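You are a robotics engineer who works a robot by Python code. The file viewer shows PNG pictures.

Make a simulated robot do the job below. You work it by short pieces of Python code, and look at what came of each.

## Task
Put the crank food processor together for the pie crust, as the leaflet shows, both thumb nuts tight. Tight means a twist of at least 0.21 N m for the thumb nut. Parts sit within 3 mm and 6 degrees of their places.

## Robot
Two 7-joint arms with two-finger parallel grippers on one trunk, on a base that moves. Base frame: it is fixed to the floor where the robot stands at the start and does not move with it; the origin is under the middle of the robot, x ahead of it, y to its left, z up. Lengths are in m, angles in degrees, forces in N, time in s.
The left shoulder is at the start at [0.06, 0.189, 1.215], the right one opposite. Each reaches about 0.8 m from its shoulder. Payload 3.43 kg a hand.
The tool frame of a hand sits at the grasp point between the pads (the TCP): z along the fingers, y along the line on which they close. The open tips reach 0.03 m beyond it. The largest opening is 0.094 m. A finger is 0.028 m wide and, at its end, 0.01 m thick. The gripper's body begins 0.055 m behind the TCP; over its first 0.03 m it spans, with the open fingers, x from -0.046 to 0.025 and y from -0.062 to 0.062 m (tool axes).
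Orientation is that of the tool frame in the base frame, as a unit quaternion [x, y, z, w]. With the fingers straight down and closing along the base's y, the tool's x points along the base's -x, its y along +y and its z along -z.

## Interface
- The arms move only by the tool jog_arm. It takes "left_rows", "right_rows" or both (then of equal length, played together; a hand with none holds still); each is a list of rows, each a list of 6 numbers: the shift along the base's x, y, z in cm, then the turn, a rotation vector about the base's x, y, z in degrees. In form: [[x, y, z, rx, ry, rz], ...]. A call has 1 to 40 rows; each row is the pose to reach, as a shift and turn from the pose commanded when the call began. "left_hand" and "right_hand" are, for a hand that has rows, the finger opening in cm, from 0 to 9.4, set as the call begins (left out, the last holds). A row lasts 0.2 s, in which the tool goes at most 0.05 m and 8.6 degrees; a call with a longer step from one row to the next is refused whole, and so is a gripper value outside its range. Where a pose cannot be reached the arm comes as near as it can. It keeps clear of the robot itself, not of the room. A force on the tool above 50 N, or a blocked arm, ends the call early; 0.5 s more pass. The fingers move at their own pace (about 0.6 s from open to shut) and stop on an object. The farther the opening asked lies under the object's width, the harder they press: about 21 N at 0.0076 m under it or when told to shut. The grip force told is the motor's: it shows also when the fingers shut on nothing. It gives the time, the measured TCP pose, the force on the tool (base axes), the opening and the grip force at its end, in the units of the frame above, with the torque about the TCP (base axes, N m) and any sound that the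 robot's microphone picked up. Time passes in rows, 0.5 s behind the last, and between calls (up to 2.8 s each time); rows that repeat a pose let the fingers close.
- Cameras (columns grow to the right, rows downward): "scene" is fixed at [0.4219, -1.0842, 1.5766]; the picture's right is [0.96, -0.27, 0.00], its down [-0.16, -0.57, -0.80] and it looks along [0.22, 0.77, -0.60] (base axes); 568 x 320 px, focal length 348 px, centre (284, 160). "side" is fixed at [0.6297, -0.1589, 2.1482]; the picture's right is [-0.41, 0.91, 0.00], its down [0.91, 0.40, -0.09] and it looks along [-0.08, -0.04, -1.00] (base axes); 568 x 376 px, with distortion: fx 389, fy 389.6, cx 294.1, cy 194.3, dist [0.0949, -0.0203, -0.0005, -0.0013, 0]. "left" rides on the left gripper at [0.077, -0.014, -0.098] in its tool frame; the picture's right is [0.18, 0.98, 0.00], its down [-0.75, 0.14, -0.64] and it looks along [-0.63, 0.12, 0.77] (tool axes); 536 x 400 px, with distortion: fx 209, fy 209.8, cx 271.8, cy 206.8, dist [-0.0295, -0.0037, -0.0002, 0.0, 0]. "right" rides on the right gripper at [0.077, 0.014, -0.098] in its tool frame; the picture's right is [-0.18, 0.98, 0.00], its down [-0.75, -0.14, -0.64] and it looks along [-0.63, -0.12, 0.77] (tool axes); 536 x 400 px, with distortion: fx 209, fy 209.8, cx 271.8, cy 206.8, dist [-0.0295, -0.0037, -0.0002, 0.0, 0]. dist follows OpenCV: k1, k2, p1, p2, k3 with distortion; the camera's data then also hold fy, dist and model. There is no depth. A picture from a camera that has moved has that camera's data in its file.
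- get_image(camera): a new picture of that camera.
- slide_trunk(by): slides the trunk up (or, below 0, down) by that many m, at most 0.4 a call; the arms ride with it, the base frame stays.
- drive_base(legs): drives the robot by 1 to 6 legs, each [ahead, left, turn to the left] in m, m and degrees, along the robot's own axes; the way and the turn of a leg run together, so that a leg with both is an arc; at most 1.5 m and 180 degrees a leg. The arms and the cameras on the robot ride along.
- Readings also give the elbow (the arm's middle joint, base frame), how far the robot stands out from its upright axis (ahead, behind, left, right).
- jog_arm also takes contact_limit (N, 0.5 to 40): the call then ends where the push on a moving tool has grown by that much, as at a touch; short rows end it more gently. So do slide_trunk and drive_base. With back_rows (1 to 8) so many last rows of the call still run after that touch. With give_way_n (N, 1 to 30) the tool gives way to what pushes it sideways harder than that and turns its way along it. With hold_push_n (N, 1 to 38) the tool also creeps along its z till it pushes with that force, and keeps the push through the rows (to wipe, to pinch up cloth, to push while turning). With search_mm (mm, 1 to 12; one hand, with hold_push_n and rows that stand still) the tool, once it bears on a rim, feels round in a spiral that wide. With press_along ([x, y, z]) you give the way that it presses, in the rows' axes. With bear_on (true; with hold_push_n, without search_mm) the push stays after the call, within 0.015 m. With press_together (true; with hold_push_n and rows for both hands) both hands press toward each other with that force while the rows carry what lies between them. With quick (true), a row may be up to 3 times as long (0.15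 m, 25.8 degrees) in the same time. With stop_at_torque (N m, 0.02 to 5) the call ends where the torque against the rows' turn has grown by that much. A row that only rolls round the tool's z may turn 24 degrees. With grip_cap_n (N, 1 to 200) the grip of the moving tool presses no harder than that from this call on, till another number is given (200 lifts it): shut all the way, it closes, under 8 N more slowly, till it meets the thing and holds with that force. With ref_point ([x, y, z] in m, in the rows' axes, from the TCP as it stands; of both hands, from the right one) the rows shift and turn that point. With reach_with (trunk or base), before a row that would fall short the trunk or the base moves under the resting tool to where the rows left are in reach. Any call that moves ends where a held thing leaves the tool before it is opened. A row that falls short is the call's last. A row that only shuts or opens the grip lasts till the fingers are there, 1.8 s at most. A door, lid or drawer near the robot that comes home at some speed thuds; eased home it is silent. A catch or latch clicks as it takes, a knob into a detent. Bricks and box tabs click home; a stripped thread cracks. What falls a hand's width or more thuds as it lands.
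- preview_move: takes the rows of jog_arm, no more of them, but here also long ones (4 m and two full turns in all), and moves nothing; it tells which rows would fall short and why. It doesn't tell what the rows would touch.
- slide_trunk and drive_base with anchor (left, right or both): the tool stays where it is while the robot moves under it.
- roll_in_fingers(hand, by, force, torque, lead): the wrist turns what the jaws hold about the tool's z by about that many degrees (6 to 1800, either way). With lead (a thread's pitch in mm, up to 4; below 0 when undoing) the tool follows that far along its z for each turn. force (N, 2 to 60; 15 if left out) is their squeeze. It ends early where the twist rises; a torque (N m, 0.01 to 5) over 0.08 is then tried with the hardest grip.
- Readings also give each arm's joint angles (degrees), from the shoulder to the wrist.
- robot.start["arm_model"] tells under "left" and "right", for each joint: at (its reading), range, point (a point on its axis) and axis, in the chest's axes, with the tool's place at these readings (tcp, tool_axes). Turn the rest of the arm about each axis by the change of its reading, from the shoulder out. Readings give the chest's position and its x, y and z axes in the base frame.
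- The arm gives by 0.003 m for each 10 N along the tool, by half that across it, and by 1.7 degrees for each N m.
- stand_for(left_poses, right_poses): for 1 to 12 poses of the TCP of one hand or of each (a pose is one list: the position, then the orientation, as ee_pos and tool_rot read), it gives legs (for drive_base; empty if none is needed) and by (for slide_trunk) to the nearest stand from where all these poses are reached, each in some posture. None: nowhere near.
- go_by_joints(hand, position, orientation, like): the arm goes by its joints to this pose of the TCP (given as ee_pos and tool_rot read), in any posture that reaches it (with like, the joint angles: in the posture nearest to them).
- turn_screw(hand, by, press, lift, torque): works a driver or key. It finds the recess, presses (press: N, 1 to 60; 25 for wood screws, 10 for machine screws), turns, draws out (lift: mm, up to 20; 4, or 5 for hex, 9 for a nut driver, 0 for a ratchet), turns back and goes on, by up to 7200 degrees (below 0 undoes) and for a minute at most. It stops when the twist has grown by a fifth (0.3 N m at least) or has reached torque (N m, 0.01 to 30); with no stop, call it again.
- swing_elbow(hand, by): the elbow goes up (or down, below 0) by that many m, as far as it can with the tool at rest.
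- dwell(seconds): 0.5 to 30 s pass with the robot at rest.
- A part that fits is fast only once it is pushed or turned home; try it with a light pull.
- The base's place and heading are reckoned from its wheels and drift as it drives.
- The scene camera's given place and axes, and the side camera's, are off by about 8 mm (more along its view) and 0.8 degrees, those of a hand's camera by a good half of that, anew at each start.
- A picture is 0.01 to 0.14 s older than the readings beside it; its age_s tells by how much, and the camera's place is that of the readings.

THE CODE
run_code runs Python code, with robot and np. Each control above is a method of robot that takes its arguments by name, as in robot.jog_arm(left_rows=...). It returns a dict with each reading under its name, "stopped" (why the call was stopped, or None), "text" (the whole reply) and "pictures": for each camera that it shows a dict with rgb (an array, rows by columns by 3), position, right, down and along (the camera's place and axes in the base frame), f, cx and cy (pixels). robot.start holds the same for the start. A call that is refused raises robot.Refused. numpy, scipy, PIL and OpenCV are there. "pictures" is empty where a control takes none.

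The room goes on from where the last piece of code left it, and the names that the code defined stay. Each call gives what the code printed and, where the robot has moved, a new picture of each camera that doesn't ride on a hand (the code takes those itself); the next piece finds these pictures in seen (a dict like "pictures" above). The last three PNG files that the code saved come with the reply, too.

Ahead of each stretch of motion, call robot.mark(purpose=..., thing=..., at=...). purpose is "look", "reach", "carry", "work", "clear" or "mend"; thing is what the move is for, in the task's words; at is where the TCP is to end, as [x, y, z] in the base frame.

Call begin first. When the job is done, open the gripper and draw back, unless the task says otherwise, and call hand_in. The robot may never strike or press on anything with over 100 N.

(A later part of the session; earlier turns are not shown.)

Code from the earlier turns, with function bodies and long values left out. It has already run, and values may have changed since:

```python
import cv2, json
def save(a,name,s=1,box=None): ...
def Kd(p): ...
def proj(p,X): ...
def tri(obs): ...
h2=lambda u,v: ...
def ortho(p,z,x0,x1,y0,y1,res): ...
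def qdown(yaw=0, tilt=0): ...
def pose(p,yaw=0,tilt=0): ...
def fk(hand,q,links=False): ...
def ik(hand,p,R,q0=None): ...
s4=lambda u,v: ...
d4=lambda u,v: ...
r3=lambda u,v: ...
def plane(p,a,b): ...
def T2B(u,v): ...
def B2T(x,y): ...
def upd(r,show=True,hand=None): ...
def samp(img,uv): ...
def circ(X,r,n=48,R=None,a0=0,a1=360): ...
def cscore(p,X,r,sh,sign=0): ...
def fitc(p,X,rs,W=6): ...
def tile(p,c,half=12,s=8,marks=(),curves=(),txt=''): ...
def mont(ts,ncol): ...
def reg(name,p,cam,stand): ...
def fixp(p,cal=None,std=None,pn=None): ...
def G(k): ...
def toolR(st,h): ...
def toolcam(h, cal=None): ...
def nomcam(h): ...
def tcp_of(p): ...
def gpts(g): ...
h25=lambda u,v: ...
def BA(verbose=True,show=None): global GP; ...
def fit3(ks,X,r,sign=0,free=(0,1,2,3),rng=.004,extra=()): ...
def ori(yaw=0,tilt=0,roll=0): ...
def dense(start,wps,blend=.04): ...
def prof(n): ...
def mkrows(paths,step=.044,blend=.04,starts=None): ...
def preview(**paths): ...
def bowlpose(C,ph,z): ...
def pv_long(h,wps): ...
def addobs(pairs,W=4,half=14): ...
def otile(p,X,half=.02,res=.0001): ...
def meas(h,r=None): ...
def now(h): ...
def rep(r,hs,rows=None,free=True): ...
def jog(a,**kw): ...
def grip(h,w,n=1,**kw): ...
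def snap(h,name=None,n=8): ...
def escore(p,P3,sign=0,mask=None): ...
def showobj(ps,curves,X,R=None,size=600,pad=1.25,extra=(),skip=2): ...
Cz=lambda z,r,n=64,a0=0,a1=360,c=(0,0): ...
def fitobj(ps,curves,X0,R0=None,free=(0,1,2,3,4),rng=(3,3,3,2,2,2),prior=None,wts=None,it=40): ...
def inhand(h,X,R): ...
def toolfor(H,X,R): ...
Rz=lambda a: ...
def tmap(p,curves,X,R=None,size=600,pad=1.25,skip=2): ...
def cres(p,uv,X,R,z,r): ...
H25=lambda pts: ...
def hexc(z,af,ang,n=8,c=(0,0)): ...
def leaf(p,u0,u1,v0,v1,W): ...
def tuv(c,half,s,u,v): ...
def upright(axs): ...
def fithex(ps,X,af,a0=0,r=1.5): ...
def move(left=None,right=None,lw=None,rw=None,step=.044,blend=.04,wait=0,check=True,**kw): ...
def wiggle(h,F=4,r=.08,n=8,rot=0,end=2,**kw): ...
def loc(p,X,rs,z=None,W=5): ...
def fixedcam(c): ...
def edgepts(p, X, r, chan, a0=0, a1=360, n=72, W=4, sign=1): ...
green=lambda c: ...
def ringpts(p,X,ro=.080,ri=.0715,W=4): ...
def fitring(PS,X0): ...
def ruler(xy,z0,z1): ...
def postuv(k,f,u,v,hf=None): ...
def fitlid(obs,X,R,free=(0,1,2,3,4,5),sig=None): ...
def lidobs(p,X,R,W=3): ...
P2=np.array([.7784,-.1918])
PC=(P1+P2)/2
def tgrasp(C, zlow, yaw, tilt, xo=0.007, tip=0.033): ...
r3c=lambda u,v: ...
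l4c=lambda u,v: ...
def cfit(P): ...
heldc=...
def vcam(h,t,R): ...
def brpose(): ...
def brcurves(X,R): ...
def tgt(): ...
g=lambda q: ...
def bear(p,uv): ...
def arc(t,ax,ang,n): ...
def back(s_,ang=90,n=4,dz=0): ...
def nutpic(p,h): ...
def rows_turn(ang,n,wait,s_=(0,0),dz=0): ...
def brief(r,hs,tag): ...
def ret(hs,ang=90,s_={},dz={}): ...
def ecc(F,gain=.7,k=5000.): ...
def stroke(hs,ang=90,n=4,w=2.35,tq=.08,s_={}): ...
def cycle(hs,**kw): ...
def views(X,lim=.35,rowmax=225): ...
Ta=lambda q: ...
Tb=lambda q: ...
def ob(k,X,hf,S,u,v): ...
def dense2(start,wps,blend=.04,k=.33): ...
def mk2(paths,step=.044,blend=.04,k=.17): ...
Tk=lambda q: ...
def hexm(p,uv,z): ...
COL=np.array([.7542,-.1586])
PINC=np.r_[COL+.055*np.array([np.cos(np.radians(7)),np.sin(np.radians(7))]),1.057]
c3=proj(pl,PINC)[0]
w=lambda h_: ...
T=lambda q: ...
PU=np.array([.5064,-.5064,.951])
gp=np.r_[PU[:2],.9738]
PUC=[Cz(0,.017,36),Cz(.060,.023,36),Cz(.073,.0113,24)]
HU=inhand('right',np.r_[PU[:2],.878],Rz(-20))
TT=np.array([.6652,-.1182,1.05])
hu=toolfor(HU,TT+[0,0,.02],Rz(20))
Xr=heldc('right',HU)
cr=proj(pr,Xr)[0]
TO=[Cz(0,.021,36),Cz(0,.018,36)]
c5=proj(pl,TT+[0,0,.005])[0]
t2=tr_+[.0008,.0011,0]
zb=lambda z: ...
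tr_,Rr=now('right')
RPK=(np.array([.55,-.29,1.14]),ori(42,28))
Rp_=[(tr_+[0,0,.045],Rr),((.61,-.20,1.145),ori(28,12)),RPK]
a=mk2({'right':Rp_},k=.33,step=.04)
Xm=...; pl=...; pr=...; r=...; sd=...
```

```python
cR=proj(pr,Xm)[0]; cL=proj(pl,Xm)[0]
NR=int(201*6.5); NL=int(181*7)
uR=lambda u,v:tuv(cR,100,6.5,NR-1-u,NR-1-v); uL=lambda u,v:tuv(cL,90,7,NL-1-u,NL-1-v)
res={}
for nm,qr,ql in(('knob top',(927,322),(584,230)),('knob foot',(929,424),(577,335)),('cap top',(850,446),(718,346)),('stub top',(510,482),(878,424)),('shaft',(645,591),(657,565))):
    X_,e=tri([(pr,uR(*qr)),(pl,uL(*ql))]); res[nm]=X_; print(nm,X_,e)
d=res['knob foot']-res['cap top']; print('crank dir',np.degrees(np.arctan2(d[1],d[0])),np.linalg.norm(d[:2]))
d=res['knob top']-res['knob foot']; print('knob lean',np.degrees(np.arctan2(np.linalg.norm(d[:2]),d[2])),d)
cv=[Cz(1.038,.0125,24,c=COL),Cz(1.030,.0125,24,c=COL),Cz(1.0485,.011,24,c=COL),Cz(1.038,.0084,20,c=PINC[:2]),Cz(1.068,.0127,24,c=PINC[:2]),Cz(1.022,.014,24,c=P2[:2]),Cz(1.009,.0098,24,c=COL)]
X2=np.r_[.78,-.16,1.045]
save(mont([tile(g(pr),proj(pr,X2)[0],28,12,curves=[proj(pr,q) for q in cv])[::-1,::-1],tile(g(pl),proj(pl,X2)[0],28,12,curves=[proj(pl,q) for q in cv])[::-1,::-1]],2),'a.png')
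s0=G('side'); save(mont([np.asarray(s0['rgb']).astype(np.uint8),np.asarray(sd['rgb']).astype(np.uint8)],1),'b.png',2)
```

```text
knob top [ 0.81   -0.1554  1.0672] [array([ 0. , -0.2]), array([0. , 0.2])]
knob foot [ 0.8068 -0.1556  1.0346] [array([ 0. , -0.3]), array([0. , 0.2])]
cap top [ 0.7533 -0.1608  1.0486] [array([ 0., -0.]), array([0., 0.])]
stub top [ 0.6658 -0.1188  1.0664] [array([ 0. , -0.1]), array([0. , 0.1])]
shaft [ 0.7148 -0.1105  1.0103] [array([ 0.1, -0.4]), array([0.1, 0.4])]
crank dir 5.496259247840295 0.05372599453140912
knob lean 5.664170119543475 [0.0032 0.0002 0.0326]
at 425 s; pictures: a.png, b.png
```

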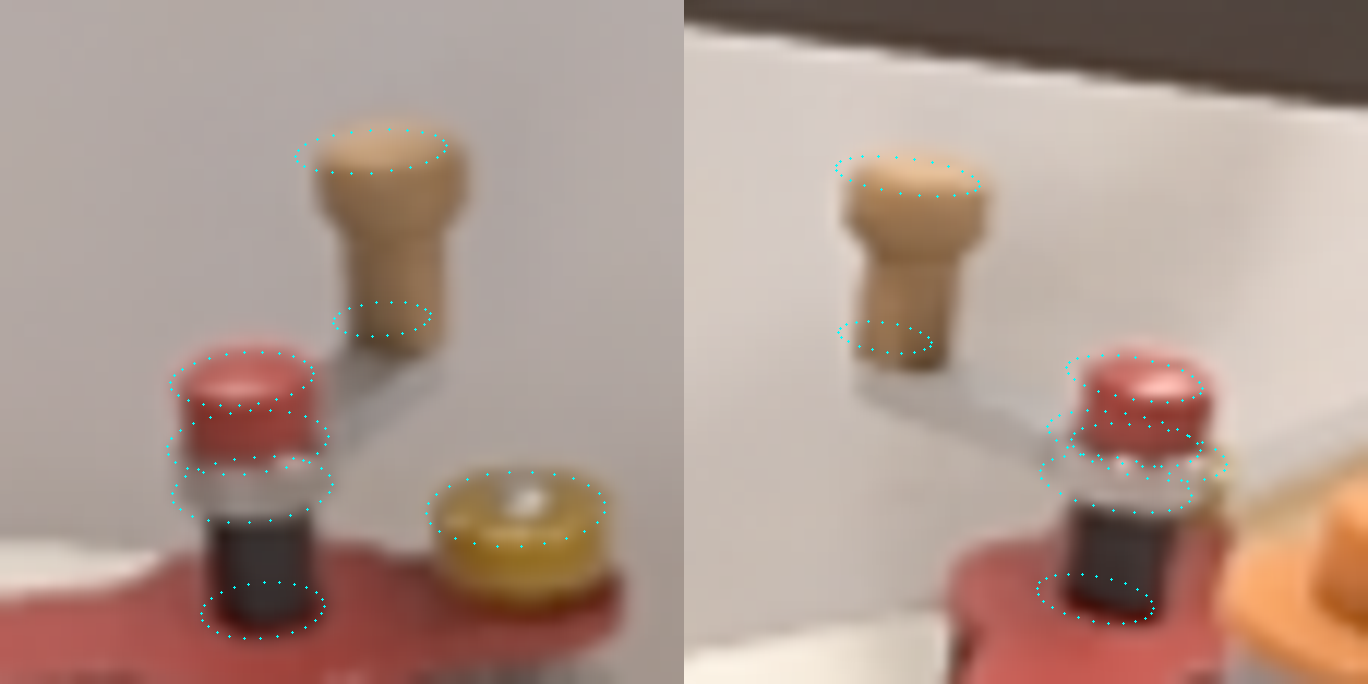

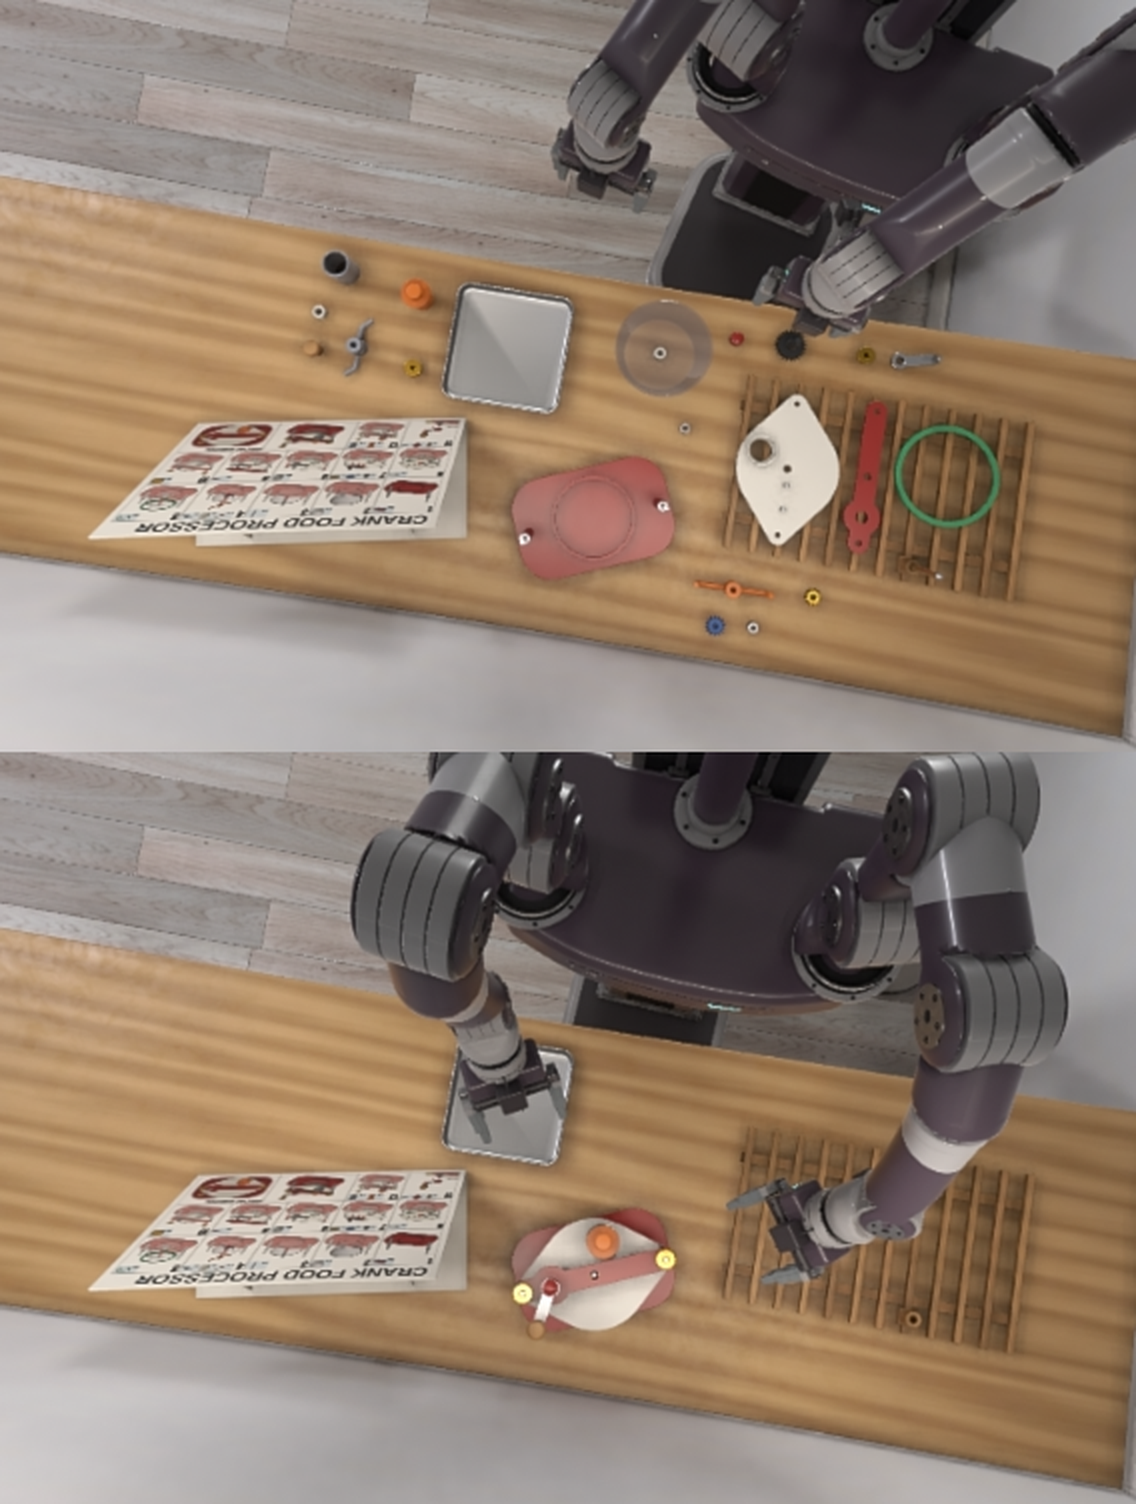

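```python
save(mont([tile(g(G(k)),c3+[-8,-3],22,10,txt=k) for k in('L83','L89','L90','L91','L92','L97')],3),'a.png')
from scipy.ndimage import shift as ndshift
def reg(a,b,box):
    x0,y0,x1,y1=box; A=np.asarray(a['rgb'],float)[y0:y1,x0:x1]; best=None
    for dy in np.arange(-2,2.01,.1):
        for dx in np.arange(-1.5,1.51,.1):
            Bm=cv2.warpAffine(np.asarray(b['rgb'],np.float32),np.float32([[1,0,-dx-x0],[0,1,-dy-y0]]),(x1-x0,y1-y0),flags=cv2.INTER_CUBIC)
            e=((A-A.mean((0,1))-Bm+Bm.mean((0,1)))**2).mean()
            if best is None or e<best[0]: best=(e,round(dx,1),round(dy,1))
    return best[1:]
for k in('L89','L90','L91','L92'):
    print(k,'knob',reg(G('L97'),G(k),(237,210,254,234)),'column',reg(G('L97'),G(k),(222,192,236,208)))
```

```text
L89 knob (np.float64(0.4), np.float64(-0.8)) column (np.float64(-0.3), np.float64(0.4))
L90 knob (np.float64(0.1), np.float64(0.5)) column (np.float64(0.4), np.float64(0.0))
L91 knob (np.float64(0.2), np.float64(0.0)) column (np.float64(0.1), np.float64(0.1))
L92 knob (np.float64(-0.2), np.float64(0.3)) column (np.float64(-0.2), np.float64(0.2))
at 425 s; pictures: a.png
```

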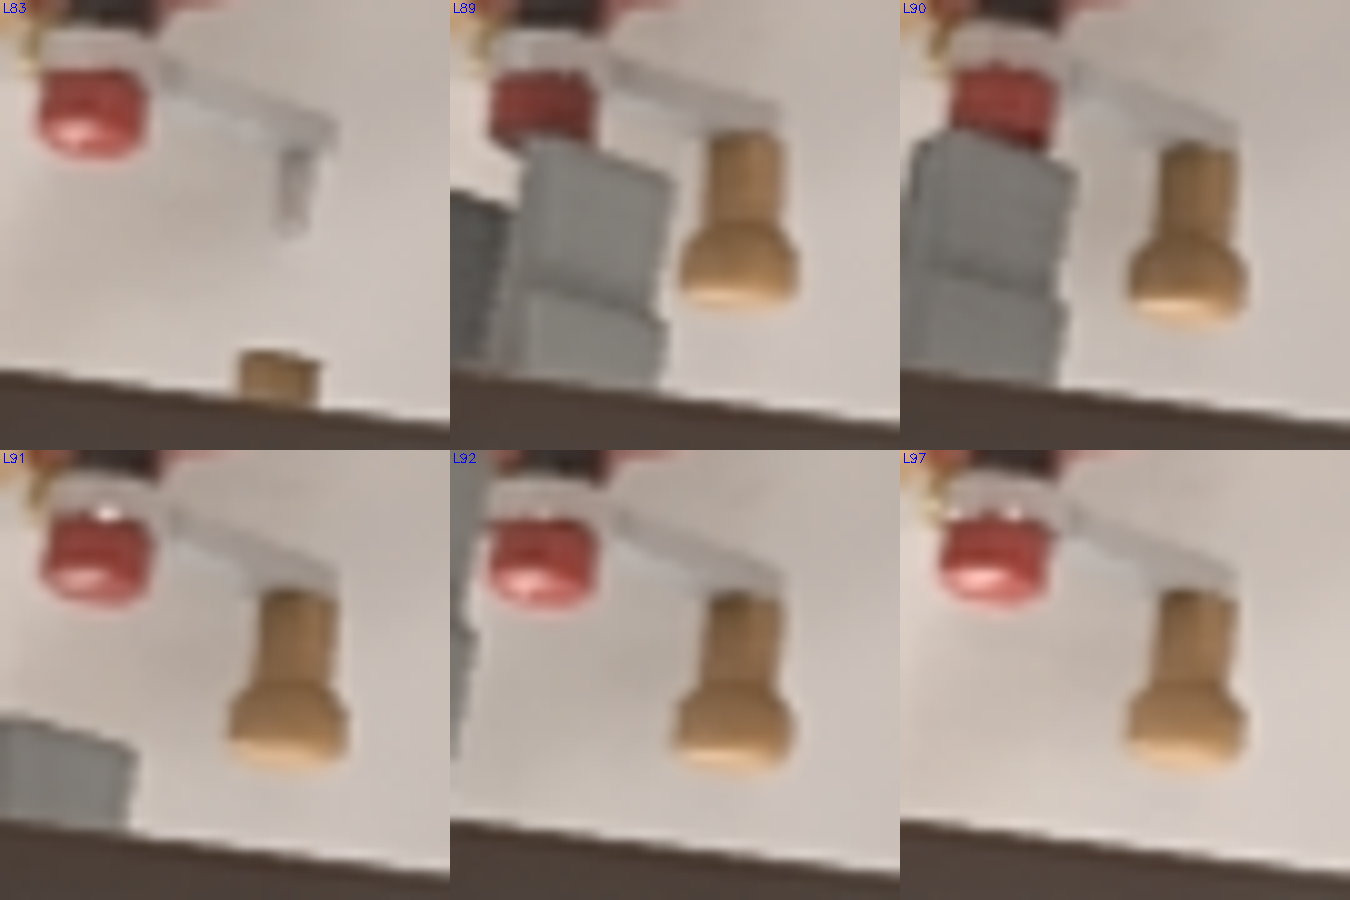

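Request:
hand_in()

```text
Handed in.
```

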